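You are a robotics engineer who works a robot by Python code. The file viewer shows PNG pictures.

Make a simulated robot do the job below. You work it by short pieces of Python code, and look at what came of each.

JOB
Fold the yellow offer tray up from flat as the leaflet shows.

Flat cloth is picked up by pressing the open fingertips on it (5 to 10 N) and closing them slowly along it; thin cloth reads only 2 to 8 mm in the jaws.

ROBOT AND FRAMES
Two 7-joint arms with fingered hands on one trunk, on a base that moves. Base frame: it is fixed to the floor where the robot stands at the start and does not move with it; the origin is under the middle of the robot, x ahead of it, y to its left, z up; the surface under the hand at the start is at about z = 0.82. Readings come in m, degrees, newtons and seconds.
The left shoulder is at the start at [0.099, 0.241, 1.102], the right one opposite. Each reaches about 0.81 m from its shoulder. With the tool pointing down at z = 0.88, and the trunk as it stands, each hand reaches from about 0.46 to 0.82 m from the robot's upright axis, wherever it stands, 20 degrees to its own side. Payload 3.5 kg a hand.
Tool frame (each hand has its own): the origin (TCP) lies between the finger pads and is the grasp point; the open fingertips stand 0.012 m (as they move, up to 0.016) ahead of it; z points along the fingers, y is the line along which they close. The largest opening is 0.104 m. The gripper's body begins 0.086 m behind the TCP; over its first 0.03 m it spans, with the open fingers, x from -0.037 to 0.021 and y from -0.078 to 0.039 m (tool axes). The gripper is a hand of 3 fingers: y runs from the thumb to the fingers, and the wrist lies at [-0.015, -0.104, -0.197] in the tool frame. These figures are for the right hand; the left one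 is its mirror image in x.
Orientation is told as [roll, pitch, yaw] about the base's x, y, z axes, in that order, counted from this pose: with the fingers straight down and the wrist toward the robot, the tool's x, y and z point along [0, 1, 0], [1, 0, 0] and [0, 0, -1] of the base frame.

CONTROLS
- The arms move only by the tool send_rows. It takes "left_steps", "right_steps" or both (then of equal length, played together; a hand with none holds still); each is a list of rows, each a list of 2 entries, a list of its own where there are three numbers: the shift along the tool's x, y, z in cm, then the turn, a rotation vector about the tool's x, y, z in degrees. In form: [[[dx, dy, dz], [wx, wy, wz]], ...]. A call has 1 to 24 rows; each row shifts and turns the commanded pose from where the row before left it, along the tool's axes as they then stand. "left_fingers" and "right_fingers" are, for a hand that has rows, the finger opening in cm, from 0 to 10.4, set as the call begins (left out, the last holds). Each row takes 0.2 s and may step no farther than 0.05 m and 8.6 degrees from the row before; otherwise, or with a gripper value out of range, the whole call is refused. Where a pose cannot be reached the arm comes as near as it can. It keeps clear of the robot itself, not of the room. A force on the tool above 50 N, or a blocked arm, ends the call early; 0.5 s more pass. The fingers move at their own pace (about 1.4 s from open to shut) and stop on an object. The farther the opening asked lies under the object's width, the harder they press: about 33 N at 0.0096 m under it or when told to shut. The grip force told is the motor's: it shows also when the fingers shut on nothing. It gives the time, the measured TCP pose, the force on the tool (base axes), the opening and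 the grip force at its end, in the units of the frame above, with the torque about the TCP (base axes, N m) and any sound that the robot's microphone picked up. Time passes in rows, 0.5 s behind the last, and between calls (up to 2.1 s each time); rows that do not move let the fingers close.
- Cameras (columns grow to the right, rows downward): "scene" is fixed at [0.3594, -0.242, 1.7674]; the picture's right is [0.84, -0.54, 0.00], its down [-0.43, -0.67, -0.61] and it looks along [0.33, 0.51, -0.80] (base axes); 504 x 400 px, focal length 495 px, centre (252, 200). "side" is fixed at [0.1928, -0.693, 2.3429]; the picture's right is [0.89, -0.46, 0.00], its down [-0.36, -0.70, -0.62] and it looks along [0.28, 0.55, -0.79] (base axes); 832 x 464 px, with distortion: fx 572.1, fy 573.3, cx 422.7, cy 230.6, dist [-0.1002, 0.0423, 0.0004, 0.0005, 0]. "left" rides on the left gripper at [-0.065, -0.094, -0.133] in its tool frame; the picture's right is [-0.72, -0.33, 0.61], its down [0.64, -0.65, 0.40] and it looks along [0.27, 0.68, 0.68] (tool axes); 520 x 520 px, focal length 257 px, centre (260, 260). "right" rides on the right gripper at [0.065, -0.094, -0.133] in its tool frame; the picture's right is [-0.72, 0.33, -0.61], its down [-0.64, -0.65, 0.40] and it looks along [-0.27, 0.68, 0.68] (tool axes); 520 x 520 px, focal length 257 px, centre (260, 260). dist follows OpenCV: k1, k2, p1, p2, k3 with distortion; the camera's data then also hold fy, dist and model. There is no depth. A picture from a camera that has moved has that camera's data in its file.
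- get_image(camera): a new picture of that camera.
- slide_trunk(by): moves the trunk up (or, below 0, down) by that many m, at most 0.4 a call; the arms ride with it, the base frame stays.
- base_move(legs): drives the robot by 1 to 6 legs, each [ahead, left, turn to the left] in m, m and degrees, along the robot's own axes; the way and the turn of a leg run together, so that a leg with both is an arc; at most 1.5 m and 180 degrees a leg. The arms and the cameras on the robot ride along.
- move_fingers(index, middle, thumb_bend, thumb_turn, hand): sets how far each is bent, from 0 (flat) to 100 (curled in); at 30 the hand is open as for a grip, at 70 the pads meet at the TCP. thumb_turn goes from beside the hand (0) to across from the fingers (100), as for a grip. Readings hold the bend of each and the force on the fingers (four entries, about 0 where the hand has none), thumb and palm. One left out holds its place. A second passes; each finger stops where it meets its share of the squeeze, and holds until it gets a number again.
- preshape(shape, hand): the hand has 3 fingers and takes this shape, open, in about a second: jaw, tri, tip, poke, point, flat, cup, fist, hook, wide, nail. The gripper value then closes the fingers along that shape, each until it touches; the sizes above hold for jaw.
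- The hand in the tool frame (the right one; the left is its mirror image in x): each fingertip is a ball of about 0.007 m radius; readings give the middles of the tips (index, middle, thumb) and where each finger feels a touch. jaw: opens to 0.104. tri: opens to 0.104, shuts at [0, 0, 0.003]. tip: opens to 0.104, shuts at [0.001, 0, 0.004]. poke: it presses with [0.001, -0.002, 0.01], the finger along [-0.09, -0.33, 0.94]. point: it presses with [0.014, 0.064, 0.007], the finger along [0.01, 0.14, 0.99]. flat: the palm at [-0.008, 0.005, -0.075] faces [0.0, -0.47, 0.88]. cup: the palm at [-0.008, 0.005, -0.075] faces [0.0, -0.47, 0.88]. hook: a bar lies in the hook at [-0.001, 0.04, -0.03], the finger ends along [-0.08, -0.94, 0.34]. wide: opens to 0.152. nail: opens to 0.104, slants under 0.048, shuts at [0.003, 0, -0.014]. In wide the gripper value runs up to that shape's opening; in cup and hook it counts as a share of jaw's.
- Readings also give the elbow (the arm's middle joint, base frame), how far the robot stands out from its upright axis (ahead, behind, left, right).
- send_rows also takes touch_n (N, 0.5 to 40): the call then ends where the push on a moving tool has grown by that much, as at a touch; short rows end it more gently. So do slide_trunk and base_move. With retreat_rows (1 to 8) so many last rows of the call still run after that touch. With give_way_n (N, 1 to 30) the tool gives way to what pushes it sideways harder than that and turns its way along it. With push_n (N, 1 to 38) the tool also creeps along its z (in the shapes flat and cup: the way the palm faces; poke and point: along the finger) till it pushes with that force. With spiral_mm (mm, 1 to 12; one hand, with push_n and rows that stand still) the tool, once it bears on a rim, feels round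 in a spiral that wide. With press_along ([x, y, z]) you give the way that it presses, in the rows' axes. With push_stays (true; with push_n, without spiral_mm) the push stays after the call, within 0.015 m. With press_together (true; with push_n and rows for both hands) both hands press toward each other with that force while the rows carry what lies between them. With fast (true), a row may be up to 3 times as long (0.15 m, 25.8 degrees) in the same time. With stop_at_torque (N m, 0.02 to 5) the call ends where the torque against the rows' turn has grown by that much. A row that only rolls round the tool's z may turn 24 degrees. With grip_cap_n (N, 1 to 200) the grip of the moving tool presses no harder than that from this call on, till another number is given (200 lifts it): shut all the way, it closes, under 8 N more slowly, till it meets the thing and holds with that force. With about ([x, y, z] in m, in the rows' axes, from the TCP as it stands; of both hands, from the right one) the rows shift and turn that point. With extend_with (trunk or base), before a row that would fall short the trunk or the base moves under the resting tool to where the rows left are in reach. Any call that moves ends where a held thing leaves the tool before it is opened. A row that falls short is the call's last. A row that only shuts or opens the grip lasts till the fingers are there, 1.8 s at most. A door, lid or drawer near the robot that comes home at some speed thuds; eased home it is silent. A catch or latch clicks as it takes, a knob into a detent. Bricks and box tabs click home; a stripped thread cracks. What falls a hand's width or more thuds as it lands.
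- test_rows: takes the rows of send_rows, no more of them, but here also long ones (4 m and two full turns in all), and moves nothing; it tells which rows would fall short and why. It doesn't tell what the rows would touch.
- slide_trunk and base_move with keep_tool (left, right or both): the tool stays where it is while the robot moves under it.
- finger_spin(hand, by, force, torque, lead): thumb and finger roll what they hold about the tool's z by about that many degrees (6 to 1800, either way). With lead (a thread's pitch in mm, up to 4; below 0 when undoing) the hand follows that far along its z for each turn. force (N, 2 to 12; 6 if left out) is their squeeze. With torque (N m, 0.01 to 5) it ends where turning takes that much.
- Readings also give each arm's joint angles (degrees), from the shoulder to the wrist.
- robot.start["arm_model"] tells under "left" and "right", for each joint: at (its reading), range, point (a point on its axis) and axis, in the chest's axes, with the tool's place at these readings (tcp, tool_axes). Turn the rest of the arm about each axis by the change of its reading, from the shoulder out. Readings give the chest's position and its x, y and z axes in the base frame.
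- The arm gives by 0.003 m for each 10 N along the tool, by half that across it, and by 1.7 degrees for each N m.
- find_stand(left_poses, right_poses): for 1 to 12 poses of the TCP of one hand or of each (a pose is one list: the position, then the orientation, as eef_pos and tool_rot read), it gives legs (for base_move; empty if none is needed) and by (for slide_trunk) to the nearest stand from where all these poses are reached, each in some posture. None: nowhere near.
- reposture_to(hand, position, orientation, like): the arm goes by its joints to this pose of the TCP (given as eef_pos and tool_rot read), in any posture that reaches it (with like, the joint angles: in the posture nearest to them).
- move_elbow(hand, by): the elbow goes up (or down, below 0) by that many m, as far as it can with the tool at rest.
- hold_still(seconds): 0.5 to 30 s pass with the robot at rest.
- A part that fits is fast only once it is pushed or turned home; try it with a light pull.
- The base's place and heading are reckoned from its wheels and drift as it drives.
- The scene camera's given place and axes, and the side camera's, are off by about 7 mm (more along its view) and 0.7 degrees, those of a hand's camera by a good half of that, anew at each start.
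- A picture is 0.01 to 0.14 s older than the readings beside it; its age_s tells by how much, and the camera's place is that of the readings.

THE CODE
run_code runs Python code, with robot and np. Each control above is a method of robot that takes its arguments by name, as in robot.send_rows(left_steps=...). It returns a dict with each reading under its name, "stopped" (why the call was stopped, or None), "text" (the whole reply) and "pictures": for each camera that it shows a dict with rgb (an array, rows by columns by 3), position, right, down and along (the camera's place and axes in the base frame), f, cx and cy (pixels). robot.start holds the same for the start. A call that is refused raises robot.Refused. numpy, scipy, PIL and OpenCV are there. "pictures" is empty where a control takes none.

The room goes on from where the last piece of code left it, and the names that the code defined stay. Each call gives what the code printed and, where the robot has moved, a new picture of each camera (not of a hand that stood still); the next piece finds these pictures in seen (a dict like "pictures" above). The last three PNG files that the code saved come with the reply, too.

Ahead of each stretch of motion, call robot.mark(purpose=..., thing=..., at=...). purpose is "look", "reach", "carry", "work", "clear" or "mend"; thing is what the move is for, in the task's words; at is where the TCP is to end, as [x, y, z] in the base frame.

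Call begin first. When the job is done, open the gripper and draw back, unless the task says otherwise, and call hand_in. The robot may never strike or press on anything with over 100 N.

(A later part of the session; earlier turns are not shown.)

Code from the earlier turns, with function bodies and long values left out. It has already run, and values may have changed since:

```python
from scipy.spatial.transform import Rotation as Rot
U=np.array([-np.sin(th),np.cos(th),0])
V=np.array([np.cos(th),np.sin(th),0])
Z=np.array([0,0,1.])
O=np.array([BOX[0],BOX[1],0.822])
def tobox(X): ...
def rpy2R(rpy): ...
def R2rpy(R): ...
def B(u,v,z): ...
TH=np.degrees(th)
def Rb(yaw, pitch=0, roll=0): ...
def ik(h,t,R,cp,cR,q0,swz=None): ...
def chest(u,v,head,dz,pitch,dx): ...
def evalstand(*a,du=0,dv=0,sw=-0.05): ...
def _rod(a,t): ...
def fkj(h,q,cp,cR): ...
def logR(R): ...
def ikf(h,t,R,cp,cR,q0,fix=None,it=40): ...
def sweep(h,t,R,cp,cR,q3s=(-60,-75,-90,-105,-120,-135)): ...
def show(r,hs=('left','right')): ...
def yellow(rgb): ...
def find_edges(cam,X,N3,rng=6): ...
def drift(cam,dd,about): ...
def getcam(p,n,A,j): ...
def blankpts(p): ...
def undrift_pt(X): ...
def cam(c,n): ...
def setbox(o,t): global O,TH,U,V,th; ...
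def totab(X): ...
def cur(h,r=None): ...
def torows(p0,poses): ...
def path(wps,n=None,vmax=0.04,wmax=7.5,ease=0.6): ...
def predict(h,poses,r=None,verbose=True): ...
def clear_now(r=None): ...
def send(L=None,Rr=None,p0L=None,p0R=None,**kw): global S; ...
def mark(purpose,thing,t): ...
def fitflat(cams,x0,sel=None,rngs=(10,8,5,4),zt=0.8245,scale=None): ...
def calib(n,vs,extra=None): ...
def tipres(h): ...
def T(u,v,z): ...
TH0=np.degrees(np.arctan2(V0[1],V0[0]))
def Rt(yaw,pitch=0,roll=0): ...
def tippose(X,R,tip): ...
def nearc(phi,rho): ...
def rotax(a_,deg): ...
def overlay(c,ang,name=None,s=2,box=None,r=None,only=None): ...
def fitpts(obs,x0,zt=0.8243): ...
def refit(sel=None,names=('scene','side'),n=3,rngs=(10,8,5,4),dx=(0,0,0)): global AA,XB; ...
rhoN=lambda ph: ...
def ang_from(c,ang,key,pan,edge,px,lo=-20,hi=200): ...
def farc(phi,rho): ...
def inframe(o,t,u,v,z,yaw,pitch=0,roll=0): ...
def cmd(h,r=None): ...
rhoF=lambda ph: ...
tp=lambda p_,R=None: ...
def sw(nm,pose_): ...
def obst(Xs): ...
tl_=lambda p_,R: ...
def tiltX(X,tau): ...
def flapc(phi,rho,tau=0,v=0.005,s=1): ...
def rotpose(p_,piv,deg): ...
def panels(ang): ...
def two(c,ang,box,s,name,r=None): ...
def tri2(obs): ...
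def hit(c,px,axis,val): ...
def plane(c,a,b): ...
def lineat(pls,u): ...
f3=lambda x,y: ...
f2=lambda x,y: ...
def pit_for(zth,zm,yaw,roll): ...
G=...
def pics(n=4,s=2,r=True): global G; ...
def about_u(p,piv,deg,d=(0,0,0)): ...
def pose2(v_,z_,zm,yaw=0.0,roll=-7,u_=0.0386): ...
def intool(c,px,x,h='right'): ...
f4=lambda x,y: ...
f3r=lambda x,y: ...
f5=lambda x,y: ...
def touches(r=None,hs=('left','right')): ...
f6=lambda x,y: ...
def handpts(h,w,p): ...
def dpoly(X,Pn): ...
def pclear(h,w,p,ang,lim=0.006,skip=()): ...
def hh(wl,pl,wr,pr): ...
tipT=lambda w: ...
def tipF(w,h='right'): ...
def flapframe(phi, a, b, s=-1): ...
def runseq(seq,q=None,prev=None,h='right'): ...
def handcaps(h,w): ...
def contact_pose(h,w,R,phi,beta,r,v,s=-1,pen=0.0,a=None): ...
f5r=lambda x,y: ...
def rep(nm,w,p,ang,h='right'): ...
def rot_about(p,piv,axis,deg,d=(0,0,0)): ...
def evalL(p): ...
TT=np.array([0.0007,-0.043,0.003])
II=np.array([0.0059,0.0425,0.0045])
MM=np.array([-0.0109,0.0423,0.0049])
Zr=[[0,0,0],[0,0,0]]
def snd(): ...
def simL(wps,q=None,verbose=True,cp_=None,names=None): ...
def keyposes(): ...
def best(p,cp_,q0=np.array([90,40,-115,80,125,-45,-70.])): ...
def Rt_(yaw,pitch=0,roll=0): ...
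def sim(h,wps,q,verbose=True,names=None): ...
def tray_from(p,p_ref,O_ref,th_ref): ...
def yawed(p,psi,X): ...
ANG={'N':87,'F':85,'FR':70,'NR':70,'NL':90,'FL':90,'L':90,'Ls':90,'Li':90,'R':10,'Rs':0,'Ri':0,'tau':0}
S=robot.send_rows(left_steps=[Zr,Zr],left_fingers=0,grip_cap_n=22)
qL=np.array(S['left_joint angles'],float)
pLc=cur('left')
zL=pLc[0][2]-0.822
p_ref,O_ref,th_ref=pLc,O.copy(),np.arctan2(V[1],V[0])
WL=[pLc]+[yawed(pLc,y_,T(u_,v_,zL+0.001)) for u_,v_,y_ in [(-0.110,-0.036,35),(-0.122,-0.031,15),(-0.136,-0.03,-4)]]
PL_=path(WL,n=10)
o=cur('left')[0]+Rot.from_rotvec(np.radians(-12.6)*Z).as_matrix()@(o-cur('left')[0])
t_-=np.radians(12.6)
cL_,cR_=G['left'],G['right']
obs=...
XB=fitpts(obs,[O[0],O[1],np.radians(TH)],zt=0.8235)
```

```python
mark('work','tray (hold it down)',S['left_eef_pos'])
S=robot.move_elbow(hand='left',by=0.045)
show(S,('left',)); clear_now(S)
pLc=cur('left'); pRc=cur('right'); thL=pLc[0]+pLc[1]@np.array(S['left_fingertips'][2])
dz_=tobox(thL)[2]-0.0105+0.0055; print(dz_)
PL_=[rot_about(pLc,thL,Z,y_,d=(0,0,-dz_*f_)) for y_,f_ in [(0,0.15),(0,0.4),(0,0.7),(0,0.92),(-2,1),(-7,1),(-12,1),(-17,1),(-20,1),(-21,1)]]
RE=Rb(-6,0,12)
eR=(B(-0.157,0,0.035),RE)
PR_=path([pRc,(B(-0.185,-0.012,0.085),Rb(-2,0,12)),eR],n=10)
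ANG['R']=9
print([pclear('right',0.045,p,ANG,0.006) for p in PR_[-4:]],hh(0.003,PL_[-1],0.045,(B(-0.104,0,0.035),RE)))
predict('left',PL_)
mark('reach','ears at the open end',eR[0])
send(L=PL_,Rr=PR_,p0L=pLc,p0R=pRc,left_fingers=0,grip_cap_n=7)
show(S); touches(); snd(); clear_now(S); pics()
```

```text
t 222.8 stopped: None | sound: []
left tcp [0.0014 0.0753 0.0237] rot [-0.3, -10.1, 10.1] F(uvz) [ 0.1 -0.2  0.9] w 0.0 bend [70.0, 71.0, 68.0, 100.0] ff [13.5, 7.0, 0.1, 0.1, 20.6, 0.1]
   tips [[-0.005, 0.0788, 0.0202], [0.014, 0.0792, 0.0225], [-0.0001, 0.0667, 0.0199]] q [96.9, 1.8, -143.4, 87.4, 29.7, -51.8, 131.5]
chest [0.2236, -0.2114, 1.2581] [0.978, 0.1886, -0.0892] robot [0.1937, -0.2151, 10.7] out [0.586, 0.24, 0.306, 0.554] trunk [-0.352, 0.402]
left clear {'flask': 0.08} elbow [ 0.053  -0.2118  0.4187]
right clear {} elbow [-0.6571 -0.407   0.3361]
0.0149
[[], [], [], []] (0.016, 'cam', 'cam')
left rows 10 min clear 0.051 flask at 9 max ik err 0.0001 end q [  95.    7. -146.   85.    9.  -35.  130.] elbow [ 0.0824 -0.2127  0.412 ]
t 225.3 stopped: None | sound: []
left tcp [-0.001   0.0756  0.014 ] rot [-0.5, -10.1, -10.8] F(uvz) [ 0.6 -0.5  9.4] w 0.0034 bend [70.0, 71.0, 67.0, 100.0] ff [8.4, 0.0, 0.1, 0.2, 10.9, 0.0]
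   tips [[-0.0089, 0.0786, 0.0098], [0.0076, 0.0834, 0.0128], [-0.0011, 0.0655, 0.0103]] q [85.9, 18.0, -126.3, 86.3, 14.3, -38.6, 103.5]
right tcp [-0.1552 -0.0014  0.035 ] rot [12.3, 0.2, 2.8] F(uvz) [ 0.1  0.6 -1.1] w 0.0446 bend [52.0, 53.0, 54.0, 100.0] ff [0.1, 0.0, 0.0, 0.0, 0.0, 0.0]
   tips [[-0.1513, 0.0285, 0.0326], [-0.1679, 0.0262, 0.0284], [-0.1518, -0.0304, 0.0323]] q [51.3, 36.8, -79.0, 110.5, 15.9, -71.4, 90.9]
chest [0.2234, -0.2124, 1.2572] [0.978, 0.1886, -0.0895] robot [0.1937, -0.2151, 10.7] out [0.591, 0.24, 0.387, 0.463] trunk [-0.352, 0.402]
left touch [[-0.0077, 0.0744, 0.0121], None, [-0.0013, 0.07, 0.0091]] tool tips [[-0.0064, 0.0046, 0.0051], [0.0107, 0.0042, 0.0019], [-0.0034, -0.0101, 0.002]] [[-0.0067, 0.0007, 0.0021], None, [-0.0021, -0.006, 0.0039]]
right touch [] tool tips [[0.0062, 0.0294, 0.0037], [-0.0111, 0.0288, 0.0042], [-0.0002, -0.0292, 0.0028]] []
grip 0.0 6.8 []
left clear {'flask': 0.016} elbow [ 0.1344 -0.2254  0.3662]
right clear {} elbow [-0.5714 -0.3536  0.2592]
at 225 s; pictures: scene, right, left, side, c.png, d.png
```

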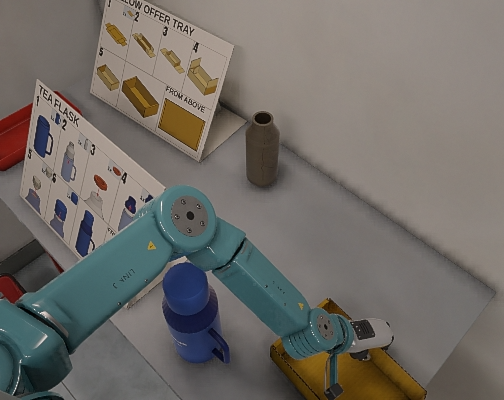

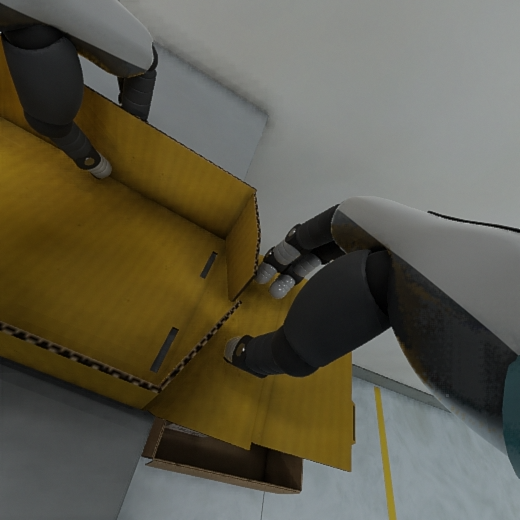

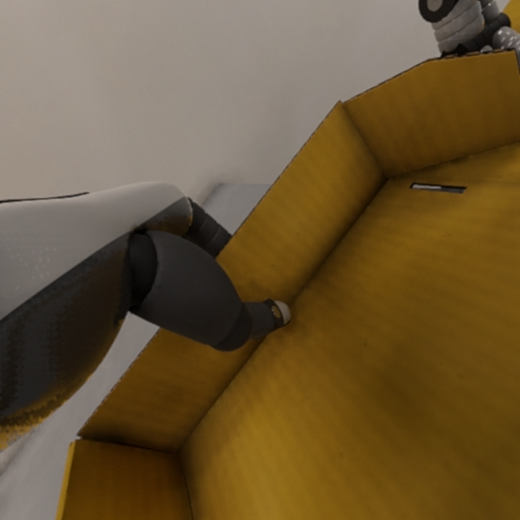

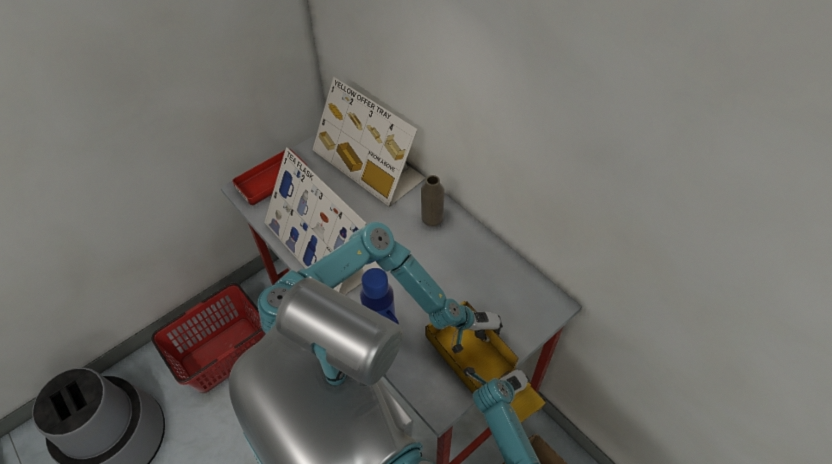

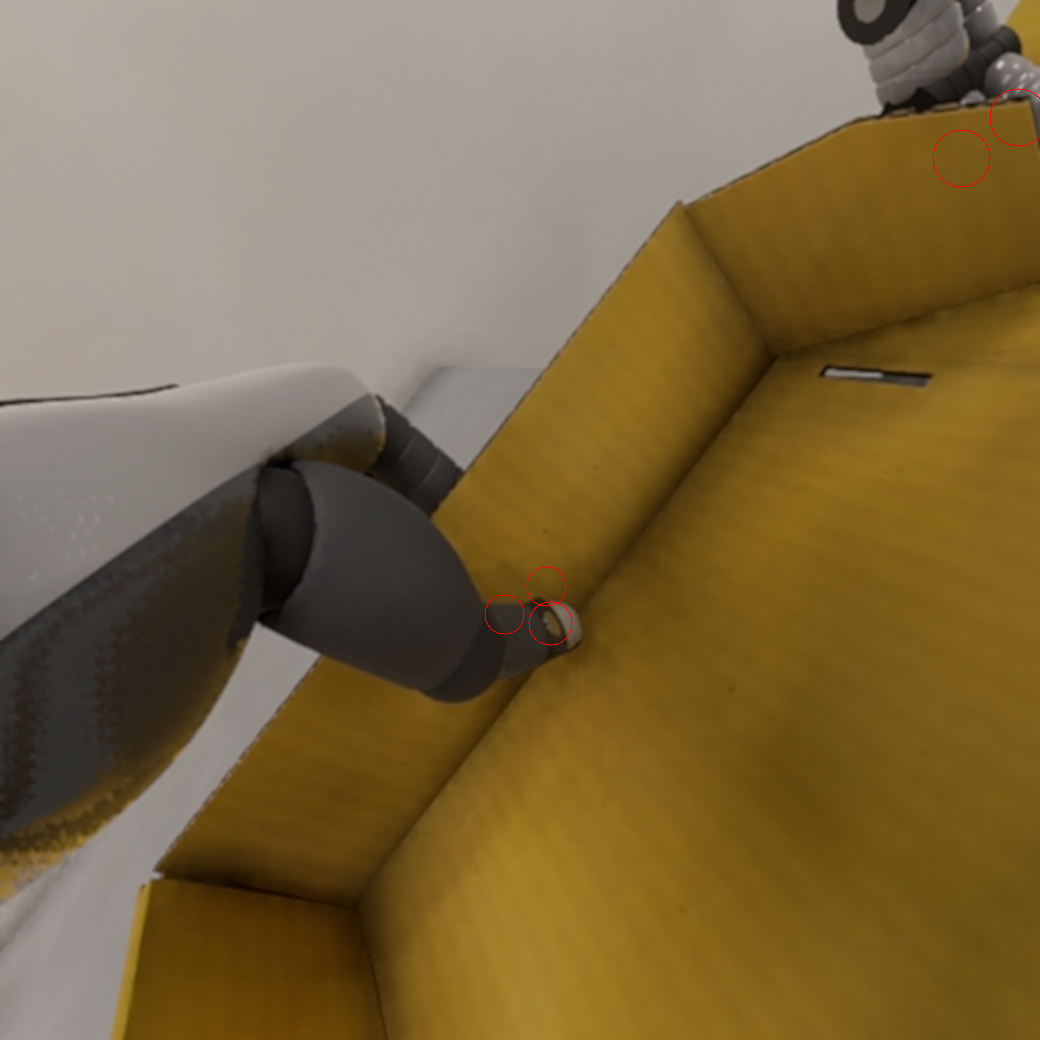

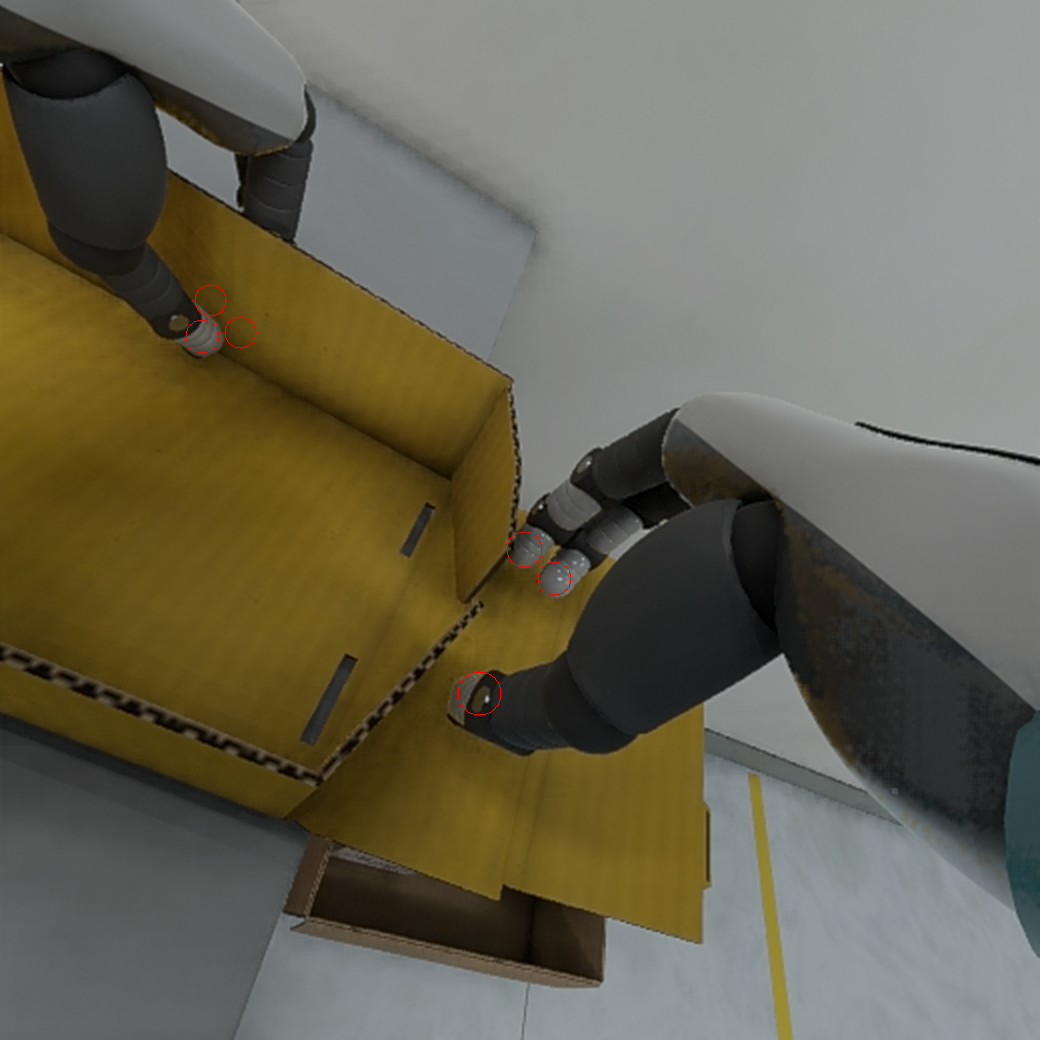

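```python
cL_,cR_=G['left'],G['right']
obs=[(cL_,(-0.1125,0.053),f2(823,372)),(cL_,(-0.1125,0.0235),f2(930,380)),
     (cR_,(-0.1125,0.053),f2(430,505)),(cR_,(-0.1125,0.0235),f2(405,555)),(cR_,(-0.1125,-0.0235),f2(351,657)),(cR_,(-0.1125,-0.053),f2(306,743))]
XB=fitpts(obs,[O[0],O[1],np.radians(TH)],zt=0.8235)
print(tobox([XB[0],XB[1],0.822]))
setbox([XB[0],XB[1],0.822],XB[2]); print(TH-TH0)
mark('work','tray (hold it down)',S['left_eef_pos'])
S=robot.move_elbow(hand='left',by=0.04)
show(S); clear_now(S)
pRc=cur('right')
e2=(B(-0.1045,0,0.035),Rb(-6,0,13))
print(hh(0.003,cur('left'),0.045,e2))
PR_=path([pRc,e2],n=7,ease=0.3)
mark('work','ears at the open end',e2[0])
send(Rr=PR_,p0R=pRc,touch_n=7)
show(S); touches(); snd(); pics()
```

```text
res [-1.6 -1.8 -1.7 -1.6 -0.7  0.4 -1.1  0.6 -0.7  1.3 -0.4  1.4] [-0.1324 -0.1088  0.    ] 8.995227229510373
[-0.0016 -0.0029  0.    ]
-4.617257915270098
t 226.2 stopped: None | sound: []
left tcp [-0.0002  0.0786  0.014 ] rot [-0.6, -10.2, -10.8] F(uvz) [ 1.1 -0.1  9.2] w 0.0029 bend [70.0, 71.0, 67.0, 100.0] ff [8.9, 0.0, 0.0, 0.0, 12.3, 0.0]
   tips [[-0.0078, 0.0812, 0.0101], [0.0083, 0.0864, 0.0128], [-0.0002, 0.0684, 0.0103]] q [94.6, 9.9, -141.9, 86.4, 10.5, -35.9, 124.1]
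right tcp [-0.154   0.0002  0.035 ] rot [12.3, 0.2, 2.8] F(uvz) [-0.6  0.6  0.1] w 0.0446 bend [52.0, 53.0, 54.0, 100.0] ff [0.1, 0.0, 0.1, 0.0, 0.0, 0.0]
   tips [[-0.1503, 0.0301, 0.0326], [-0.167, 0.0277, 0.0284], [-0.1504, -0.0288, 0.0323]] q [51.3, 36.8, -79.0, 110.6, 15.9, -71.4, 90.9]
chest [0.2234, -0.2128, 1.2571] [0.9779, 0.1887, -0.0896] robot [0.1937, -0.2151, 10.7] out [0.591, 0.24, 0.345, 0.464] trunk [-0.352, 0.402]
left clear {'flask': 0.046} elbow [ 0.0964 -0.214   0.4059]
right clear {} elbow [-0.5716 -0.3542  0.2561]
(0.018, 'cam', 'cam')
t 228.6 stopped: None | sound: []
left tcp [-0.0004  0.0785  0.014 ] rot [-0.6, -10.1, -10.8] F(uvz) [ 0.7 -0.3  7.8] w 0.0028 bend [70.0, 71.0, 67.0, 100.0] ff [8.9, 0.1, 0.0, 0.0, 13.0, 0.0]
   tips [[-0.008, 0.0812, 0.0101], [0.0081, 0.0864, 0.0128], [0.0009, 0.0689, 0.0102]] q [94.6, 9.7, -141.9, 86.3, 10.6, -35.9, 124.1]
right tcp [-0.1049  0.0022  0.034 ] rot [12.7, -0.1, 2.6] F(uvz) [-0.7  1.2 -0.5] w 0.0454 bend [53.0, 53.0, 51.0, 100.0] ff [0.7, 0.1, 0.0, 0.1, 0.7, 0.0]
   tips [[-0.1013, 0.0321, 0.0318], [-0.1179, 0.0297, 0.0275], [-0.1017, -0.0277, 0.0327]] q [51.9, 28.2, -79.9, 106.1, 13.9, -75.0, 92.6]
chest [0.2234, -0.2126, 1.2573] [0.978, 0.1886, -0.0894] robot [0.1937, -0.2151, 10.7] out [0.591, 0.24, 0.344, 0.42] trunk [-0.352, 0.402]
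left touch [[-0.0077, 0.0777, 0.0107], None, [0.0001, 0.0721, 0.0078]] tool tips [[-0.0062, 0.0043, 0.0048], [0.0107, 0.0042, 0.0019], [-0.002, -0.01, 0.0021]] [[-0.0071, 0.0011, 0.0036], None, [-0.0016, -0.0072, 0.005]]
right touch [[-0.097, 0.0438, 0.0457], None, [-0.0975, -0.0416, 0.0518]] tool tips [[0.0062, 0.0294, 0.0037], [-0.0111, 0.0288, 0.0042], [-0.0004, -0.03, 0.0012]] [[0.0147, 0.0405, -0.0086], None, [0.0063, -0.0443, -0.0169]]
grip 0.1 6.9 []
at 229 s; pictures: scene, right, side, c.png, d.png
```

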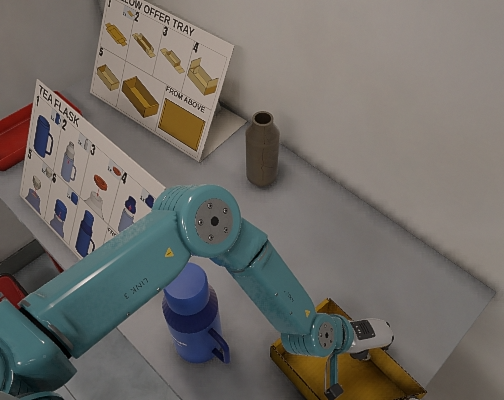

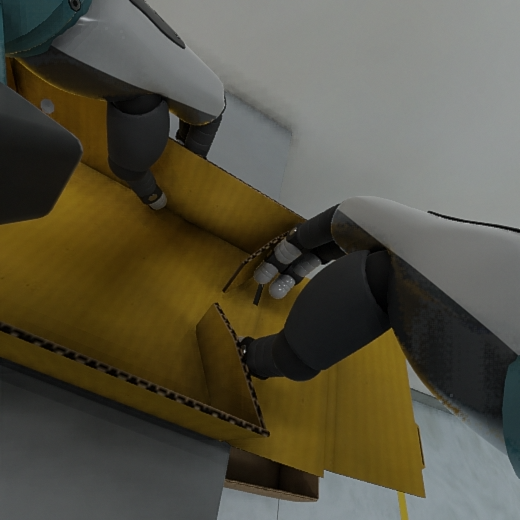

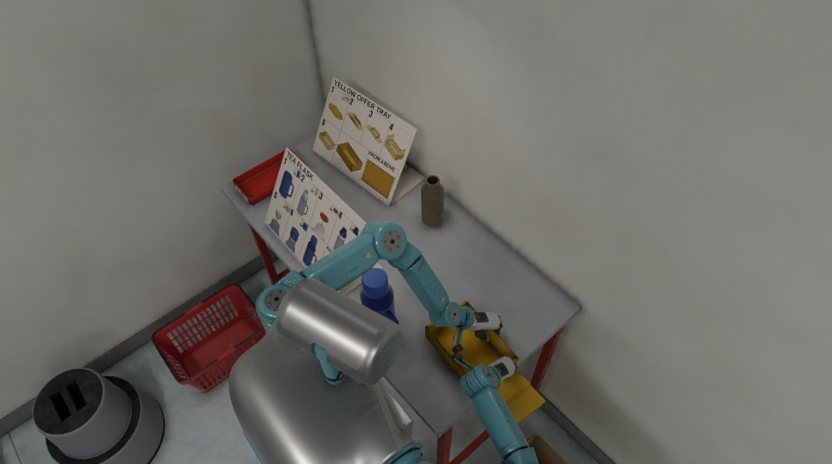

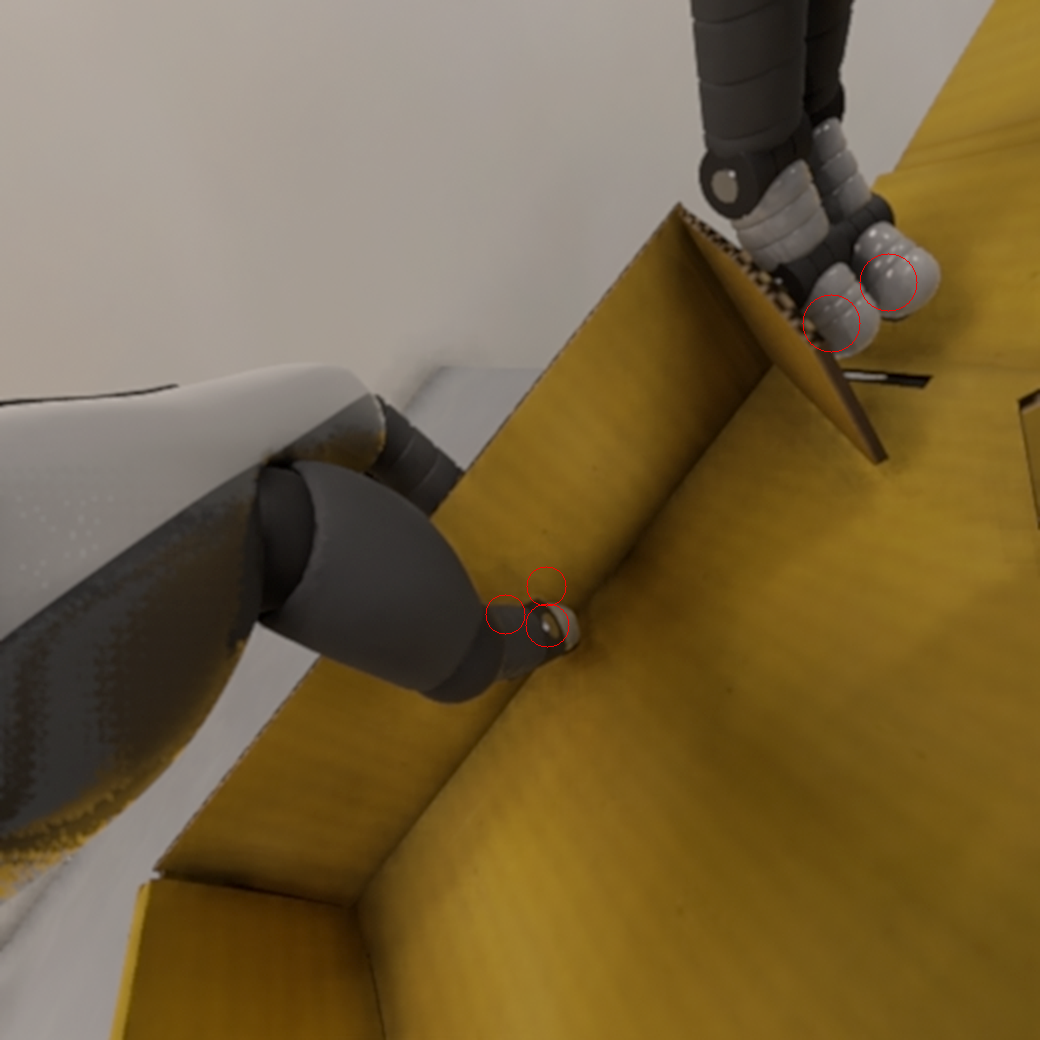

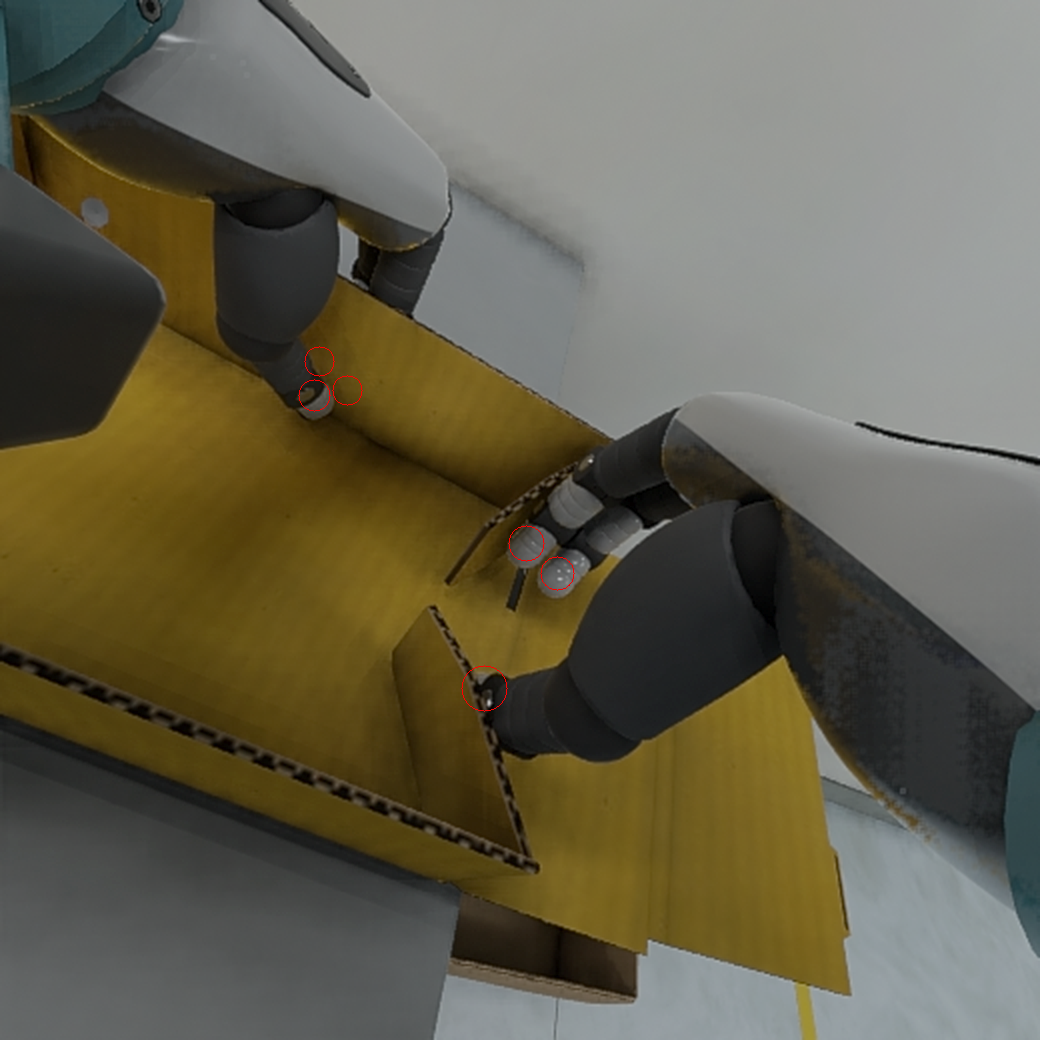

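```python
cp=np.array(S['chest position']); cR=np.array(S['chest axes']).T
qR=np.array(S['right_joint angles'],float)
ANG.update(FR=98,NR=98,N=87,F=86)
def mind(p,w,ang,keys=('Ri','Rs','R')):
    c=[x for x in pclear('right',w,p,ang,0.05) if x[0] in keys]
    return min(c,key=lambda x:x[2]) if c else ('','',0.05)
def flap_pose(phi,rho,R,w=0.07,v=-0.005,gap=0.0):
    d=np.array([-np.cos(np.radians(phi)),np.sin(np.radians(phi))]); n=np.array([-d[1],d[0]])
    a=dict(ANG,R=phi,Rs=0,Ri=0)
    for off in np.arange(0.04,0.004,-0.0005):
        X=np.array([-0.1185,0.001])+rho*d+off*n
        p=tippose(B(X[0],v,X[1]),R,II)
        m=mind(p,w,a)
        if m[2]<=gap: break
    return p,off,m
SEQ=[]
for phi,rho,o_,g_ in [(9,0.124,(30,25,25),0.005),(20,0.121,(32,25,24),0),(35,0.118,(35,25,22),0),(50,0.115,(39,25,18),0),(65,0.112,(43,25,14),0),(80,0.110,(48,24,10),0),(91,0.109,(52,23,8),0)]:
    p,off,m=flap_pose(phi,rho,Rb(*o_),gap=g_)
    print(phi,round(off,4),m,np.round(tobox(p[0]+p[1]@II),4),np.round(tobox(p[0]+p[1]@TT),3)); SEQ.append(('phi%d'%phi,0.07,p))
for be,r,o_ in [(25,0.04,(60,19,4)),(50,0.04,(68,15,2)),(80,0.04,(78,11,0)),(105,0.04,(86,8,0)),(125,0.042,(90,7,0))]:
    p,l=contact_pose('right',0.07,Rb(*o_),91.5,be,r,-0.002,pen=0.001)
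    print(be,l,np.round(tobox(p[0]+p[1]@II),4),np.round(tobox(p[0]+p[1]@MM),4),np.round(tobox(p[0]+p[1]@TT),3),hh(0.003,cur('left'),0.07,p),pclear('left',0.003,cur('left'),dict(ANG,R=91,Rs=be/2,Ri=be/2),0.02)[-1:]); SEQ.append(('b%d'%be,0.07,p))
pRc=cur('right'); pS=SEQ[0][2]
W0=[pRc,(B(-0.15,-0.003,0.05),Rb(0,4,14)),(B(-0.235,-0.02,0.062),Rb(16,15,20)),(pS[0]-0.03*U+0.017*Z,Rb(28,24,24)),(pS[0]-0.012*U-0.001*Z,pS[1]),pS]
PR_=path(W0,n=13)
print([(mind(p,0.07,dict(ANG,R=10))[1:],np.round(tobox(p[0]),3).tolist()) for p in PR_])
_=sim('right',W0+[s[2] for s in SEQ[1:]],qR)
```

```text
9 0.03 ('Ri', 'idx_dist', 0.0049) [-0.2457 -0.005  -0.0092] [-0.289 -0.069 -0.046]
20 0.0195 ('Ri', 'idx_dist', -0.0) [-0.2389 -0.005   0.0241] [-0.284 -0.068 -0.013]
35 0.0155 ('Ri', 'idx_dist', -0.0002) [-0.2241 -0.005   0.056 ] [-0.273 -0.065  0.019]
50 0.0125 ('Ri', 'idx_dist', -0.0) [-0.202  -0.005   0.0811] [-0.255 -0.062  0.045]
65 0.0085 ('Ri', 'idx_dist', -0.0003) [-0.1735 -0.005   0.0989] [-0.23  -0.058  0.063]
80 0.0065 ('Ri', 'idx_tip', 0.0) [-0.144  -0.005   0.1082] [-0.206 -0.053  0.074]
91 0.0065 ('Ri', 'idx_tip', -0.0003) [-0.1231 -0.005   0.1101] [-0.189 -0.049  0.077]
25 idx_tip [-0.1032 -0.0091  0.112 ] [-0.1113  0.0055  0.1104] [-0.176 -0.045  0.085] (0.064, 'cam', 'idx_dist') [('table', 'th_mid', 0.0118)]
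50 idx_tip [-0.0852 -0.0096  0.103 ] [-0.0914  0.0059  0.102 ] [-0.164 -0.036  0.082] (0.049, 'cam', 'idx_dist') [('table', 'th_mid', 0.0118)]
80 idx_tip [-0.0719 -0.0101  0.0835] [-0.0755  0.0063  0.0831] [-0.155 -0.022  0.069] (0.035, 'cam', 'idx_prox') [('table', 'th_mid', 0.0118)]
105 mid_tip [-0.0697 -0.0103  0.0649] [-0.071   0.0064  0.0645] [-0.155 -0.011  0.054] (0.036, 'cam', 'idx_prox') [('table', 'th_mid', 0.0118)]
125 idx_tip [-0.0717 -0.0104  0.0489] [-0.0719  0.0064  0.0485] [-0.157 -0.005  0.04 ] (0.044, 'cam', 'idx_prox') [('table', 'th_mid', 0.0118)]
[(('mid_tip', 0.0212), [-0.12, 0.001, 0.04]), (('mid_tip', 0.0255), [-0.135, -0.001, 0.046]), (('th_tip', 0.0267), [-0.153, -0.003, 0.051]), (('th_tip', 0.0251), [-0.172, -0.007, 0.054]), (('th_tip', 0.0228), [-0.193, -0.011, 0.058]), (('th_tip', 0.0191), [-0.215, -0.016, 0.061]), (('th_tip', 0.0139), [-0.237, -0.02, 0.062]), (('th_tip', 0.0211), [-0.263, -0.026, 0.049]), (('idx_tip', 0.0135), [-0.286, -0.032, 0.025]), (('idx_tip', 0.0217), [-0.299, -0.035, 0.002]), (('idx_dist', 0.0264), [-0.3, -0.035, -0.014]), (('idx_dist', 0.0194), [-0.286, -0.035, -0.026]), (('idx_dist', 0.0062), [-0.272, -0.035, -0.026])]
1 [ 52.  40. -80. 114.  13. -66.  89.] min q6 66 (0.197, 'flask') err 0.0000 elbow [-0.586 -0.362  0.266] wrist [-0.334 -0.246  0.23 ]
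2 [ 46.  64. -80. 117.   5. -26.  85.] min q6 26 (0.255, 'flask') err 0.0000 elbow [-0.669 -0.444  0.319] wrist [-0.474 -0.276  0.209]
3 [ 18.  61. -54.  90. -13.  18.  83.] min q6 1 (0.378, 'wall') err 0.0002 elbow [-0.659 -0.495  0.274] wrist [-0.582 -0.284  0.108]
4 [ 20.  56. -55.  85. -14.  22.  81.] min q6 20 (0.395, 'wall') err 0.0000 elbow [-0.645 -0.486  0.256] wrist [-0.572 -0.276  0.085]
5 [ 20.  55. -56.  87. -14.  20.  82.] min q6 20 (0.394, 'wall') err 0.0001 elbow [-0.642 -0.484  0.253] wrist [-0.56  -0.276  0.086]
6 [ 24.  60. -60.  94. -16.  16.  86.] min q6 16 (0.392, 'wall') err 0.0000 elbow [-0.658 -0.48   0.277] wrist [-0.555 -0.271  0.121]
7 [ 33.  64. -67. 101. -19.  12.  92.] min q6 12 (0.389, 'wall') err 0.0001 elbow [-0.668 -0.468  0.301] wrist [-0.543 -0.264  0.156]
8 [ 46.  66. -80. 107. -23.   5.  98.] min q6 5 (0.387, 'wall') err 0.0001 elbow [-0.673 -0.448  0.324] wrist [-0.521 -0.258  0.187]
9 [ 62.  64. -96. 112. -24.  -2. 100.] min q6 1 (0.359, 'flask') err 0.0001 elbow [-0.67  -0.42   0.346] wrist [-0.492 -0.252  0.21 ]
10 [  77.   59. -110.  114.  -21.   -7.  100.] min q6 4 (0.33, 'flask') err 0.0001 elbow [-0.658 -0.384  0.368] wrist [-0.463 -0.242  0.226]
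11 [  83.   55. -116.  113.  -19.   -8.   99.] min q6 7 (0.311, 'flask') err 0.0000 elbow [-0.645 -0.361  0.38 ] wrist [-0.444 -0.231  0.234]
12 [  95.   47. -127.  112.  -15.   -7.   97.] min q6 7 (0.29, 'flask') err 0.0000 elbow [-0.621 -0.326  0.415] wrist [-0.422 -0.213  0.253]
13 [ 100.   39. -132.  107.  -13.   -1.   97.] min q6 1 (0.272, 'flask') err 0.0000 elbow [-0.59  -0.298  0.434] wrist [-0.402 -0.187  0.259]
14 [ 100.   32. -133.   99.  -15.    8.   96.] min q6 1 (0.257, 'flask') err 0.0002 elbow [-0.559 -0.277  0.436] wrist [-0.384 -0.157  0.254]
15 [  98.   27. -133.   90.  -17.   17.   93.] min q6 11 (0.254, 'flask') err 0.0000 elbow [-0.538 -0.266  0.427] wrist [-0.376 -0.13   0.244]
16 [  95.   26. -132.   85.  -18.   22.   91.] min q6 20 (0.255, 'flask') err 0.0000 elbow [-0.53  -0.262  0.414] wrist [-0.375 -0.118  0.231]
at 229 s; pictures: none, as the robot has not moved
```

```python
def q6s(p):
    out=[]
    for q3 in (-45,-60,-80):
        q0=np.array([25,50,q3,115,20,-45,50.]); q,e,pts=ikf('right',p[0],p[1],cp,cR,q0,fix=2)[:3]
        out.append('%d/%d/%d%s'%(q[4],q[5],q[6],'!' if e>0.002 else ''))
    return out
for o_ in [(30,25,25),(10,0,30),(20,0,30),(20,-10,32),(0,5,32),(35,0,25),(45,10,15),(60,10,10),(25,10,20),(0,15,30)]:
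    s_=''
    for phi,rho in [(12,0.123),(50,0.115),(91,0.109)]:
        p,off,m=flap_pose(phi,rho,Rb(*o_)); s_+=' | %d %s %.3f %s'%(phi,m[1],off,q6s(p))
    d=Rb(*o_)@np.array([0.005,0.004,-0.041]); print(o_,'slant %.0f'%np.degrees(np.arctan2(-d@U,d[2])),s_)
```

```text
(30, 25, 25) slant 25  | 12 idx_dist 0.021 ['145/-19/-80', '-8/17/78', '24/18/52'] | 50 idx_dist 0.011 ['97/-12/-25', '113/-5/-37', '50/3/30'] | 91 idx_tip 0.006 ['47/-22/21', '31/-16/43', '0/-13/81']
(10, 0, 30) slant 22  | 12 idx_dist 0.023 ['51/-28/39', '46/-23/50', '34/-17/69'] | 50 idx_dist 0.012 ['44/-42/55', '41/-37/64', '35/-32/75'] | 91 idx_tip 0.006 ['34/-60/61', '33/-53/72', '30/-47/85']
(20, 0, 30) slant 20  | 12 idx_dist 0.025 ['76/-31/10', '78/-24/13', '81/-16/17'] | 50 idx_dist 0.012 ['63/-41/32', '63/-34/38', '61/-27/45'] | 91 idx_tip 0.006 ['49/-55/45', '49/-47/54', '46/-38/65']
(20, -10, 32) slant 20  | 12 idx_dist 0.025 ['77/-45/15', '82/-37/17', '88/-29/18'] | 50 idx_dist 0.013 ['71/-53/33', '74/-45/36', '77/-37/39'] | 91 idx_tip 0.006 ['58/-65/45', '62/-55/52', '64/-45/58']
(0, 5, 32) slant 25  | 12 idx_dist 0.021 ['17/-25/73', '4/-23/92', '-9/-23/113'] | 50 idx_dist 0.011 ['19/-42/77', '13/-39/89', '6/-38/103'] | 91 idx_tip 0.007 ['15/-60/73', '12/-57/87', '9/-54/103']
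(35, 0, 25) slant 12  | 12 idx_dist 0.033 ['87/-42/-15', '94/-35/-15', '104/-27/-18'] | 50 idx_dist 0.016 ['78/-49/6', '82/-41/8', '87/-33/9'] | 91 idx_tip 0.006 ['63/-59/22', '67/-49/27', '69/-39/33']
(45, 10, 15) slant 9  | 12 idx_prox 0.040 ['95/-35/-39', '104/-28/-41', '118/-20/-48'] | 50 idx_dist 0.017 ['80/-40/-12', '83/-33/-10', '87/-24/-8'] | 91 idx_tip 0.006 ['61/-51/6', '63/-42/13', '62/-32/21']
(60, 10, 10) slant 5  | 12 idx_prox 0.040 ['100/-47/-57', '110/-40/-60', '124/-32/-66'] | 50 idx_dist 0.019 ['91/-49/-34', '97/-42/-35', '106/-33/-38'] | 91 idx_tip 0.006 ['74/-56/-15', '79/-46/-13', '85/-35/-10']
(25, 10, 20) slant 14  | 12 idx_dist 0.030 ['63/-21/7', '58/-15/18', '39/-9/43'] | 50 idx_dist 0.015 ['48/-34/31', '43/-29/41', '35/-23/55'] | 91 idx_tip 0.006 ['36/-51/40', '33/-45/51', '28/-39/66']
(0, 15, 30) slant 23  | 12 idx_dist 0.022 ['-15/-20/95', '-28/-23/115', '-38/-28/132'] | 50 idx_dist 0.011 ['-1/-37/84', '-9/-38/99', '-16/-40/113'] | 91 idx_tip 0.007 ['0/-53/73', '-4/-54/88', '-8/-56/105']
at 229 s; pictures: none, as the robot has not moved
```

```python
I45=np.array([0.0062,0.0294,0.0037])
RS_=Rb(8,0,33)
a=dict(ANG,R=10)
for uu in np.arange(-0.262,-0.235,0.001):
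    pS=tippose(B(uu,0.0,0.002),RS_,I45)
    m=mind(pS,0.045,a)
    if m[2]<0.004: break
print(uu,m)
pRc=cur('right')
W0=[pRc,(B(-0.15,-0.003,0.048),Rb(-3,0,18)),(B(-0.235,-0.018,0.055),Rb(4,0,28)),(pS[0]-0.028*U+0.024*Z,Rb(7,0,32)),(pS[0]-0.013*U+0.001*Z,pS[1]),pS]
PR_=path(W0,n=11)
print([(mind(p,0.045,a)[1:],np.round(tobox(p[0]),3).tolist()) for p in PR_])
_=sim('right',W0,qR)
mark('reach','open end flap of the tray',pS[0])
send(Rr=PR_,p0R=pRc)
show(S); touches(); snd(); pics()
```

```text
-0.249 ('Ri', 'idx_dist', 0.0034)
[(('mid_tip', 0.0196), [-0.118, 0.001, 0.039]), (('mid_tip', 0.0219), [-0.134, -0.001, 0.044]), (('mid_tip', 0.0222), [-0.153, -0.004, 0.048]), (('mid_tip', 0.0206), [-0.178, -0.007, 0.052]), (('mid_tip', 0.018), [-0.206, -0.012, 0.054]), (('mid_tip', 0.014), [-0.234, -0.018, 0.055]), (('idx_tip', 0.015), [-0.264, -0.023, 0.048]), (('idx_tip', 0.0212), [-0.286, -0.028, 0.032]), (('idx_tip', 0.0213), [-0.286, -0.028, 0.017]), (('idx_dist', 0.0151), [-0.274, -0.028, 0.003]), (('idx_dist', 0.0034), [-0.26, -0.028, 0.002])]
1 [ 51.  41. -78. 113.  18. -64.  90.] min q6 64 (0.199, 'flask') err 0.0000 elbow [-0.589 -0.366  0.265] wrist [-0.342 -0.237  0.231]
2 [ 49.  62. -78. 115.  30. -33.  81.] min q6 33 (0.267, 'flask') err 0.0001 elbow [-0.663 -0.43   0.318] wrist [-0.47  -0.251  0.222]
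3 [ 53.  68. -88. 106.  43. -13.  68.] min q6 13 (0.362, 'wall') err 0.0001 elbow [-0.678 -0.447  0.34 ] wrist [-0.539 -0.26   0.185]
4 [ 50.  64. -88. 101.  41. -10.  68.] min q6 10 (0.369, 'wall') err 0.0000 elbow [-0.668 -0.438  0.321] wrist [-0.528 -0.256  0.16 ]
5 [ 47.  62. -84. 102.  38. -13.  70.] min q6 12 (0.368, 'wall') err 0.0001 elbow [-0.663 -0.437  0.312] wrist [-0.516 -0.255  0.159]
t 231.3 stopped: None | sound: []
left tcp [-0.0004  0.0784  0.014 ] rot [-0.6, -10.1, -10.8] F(uvz) [ 0.4 -0.4  8.6] w 0.003 bend [70.0, 71.0, 67.0, 100.0] ff [9.0, 0.0, 0.0, 0.1, 13.5, 0.1]
   tips [[-0.008, 0.0811, 0.0101], [0.0081, 0.0863, 0.0128], [0.0009, 0.0688, 0.0102]] q [94.6, 9.7, -141.9, 86.3, 10.7, -35.9, 124.1]
right tcp [-0.2598 -0.0258  0.0015] rot [33.0, 0.1, 17.0] F(uvz) [ 0.5 -0.3 -0.4] w 0.0436 bend [52.0, 53.0, 53.0, 100.0] ff [0.0, 0.0, 0.0, 0.0, 0.0, 0.0]
   tips [[-0.2486, 0.0023, 0.0017], [-0.2627, 0.0037, -0.0081], [-0.2624, -0.0565, -0.0013]] q [47.2, 61.9, -84.3, 101.8, 39.1, -12.8, 69.1]
chest [0.2234, -0.2125, 1.2571] [0.978, 0.1886, -0.0895] robot [0.1937, -0.2151, 10.7] out [0.591, 0.24, 0.344, 0.56] trunk [-0.352, 0.402]
left touch [[-0.008, 0.0779, 0.0111], None, [-0.0005, 0.0714, 0.008]] tool tips [[-0.0062, 0.0043, 0.0048], [0.0107, 0.0042, 0.0019], [-0.002, -0.01, 0.0021]] [[-0.0073, 0.0015, 0.0033], None, [-0.0024, -0.0075, 0.0048]]
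right touch [] tool tips [[0.0062, 0.0294, 0.0037], [-0.0111, 0.0288, 0.0042], [-0.0001, -0.0307, 0.0033]] []
grip 0.2 7.2 []
at 231 s; pictures: scene, right, side, c.png, d.png
```

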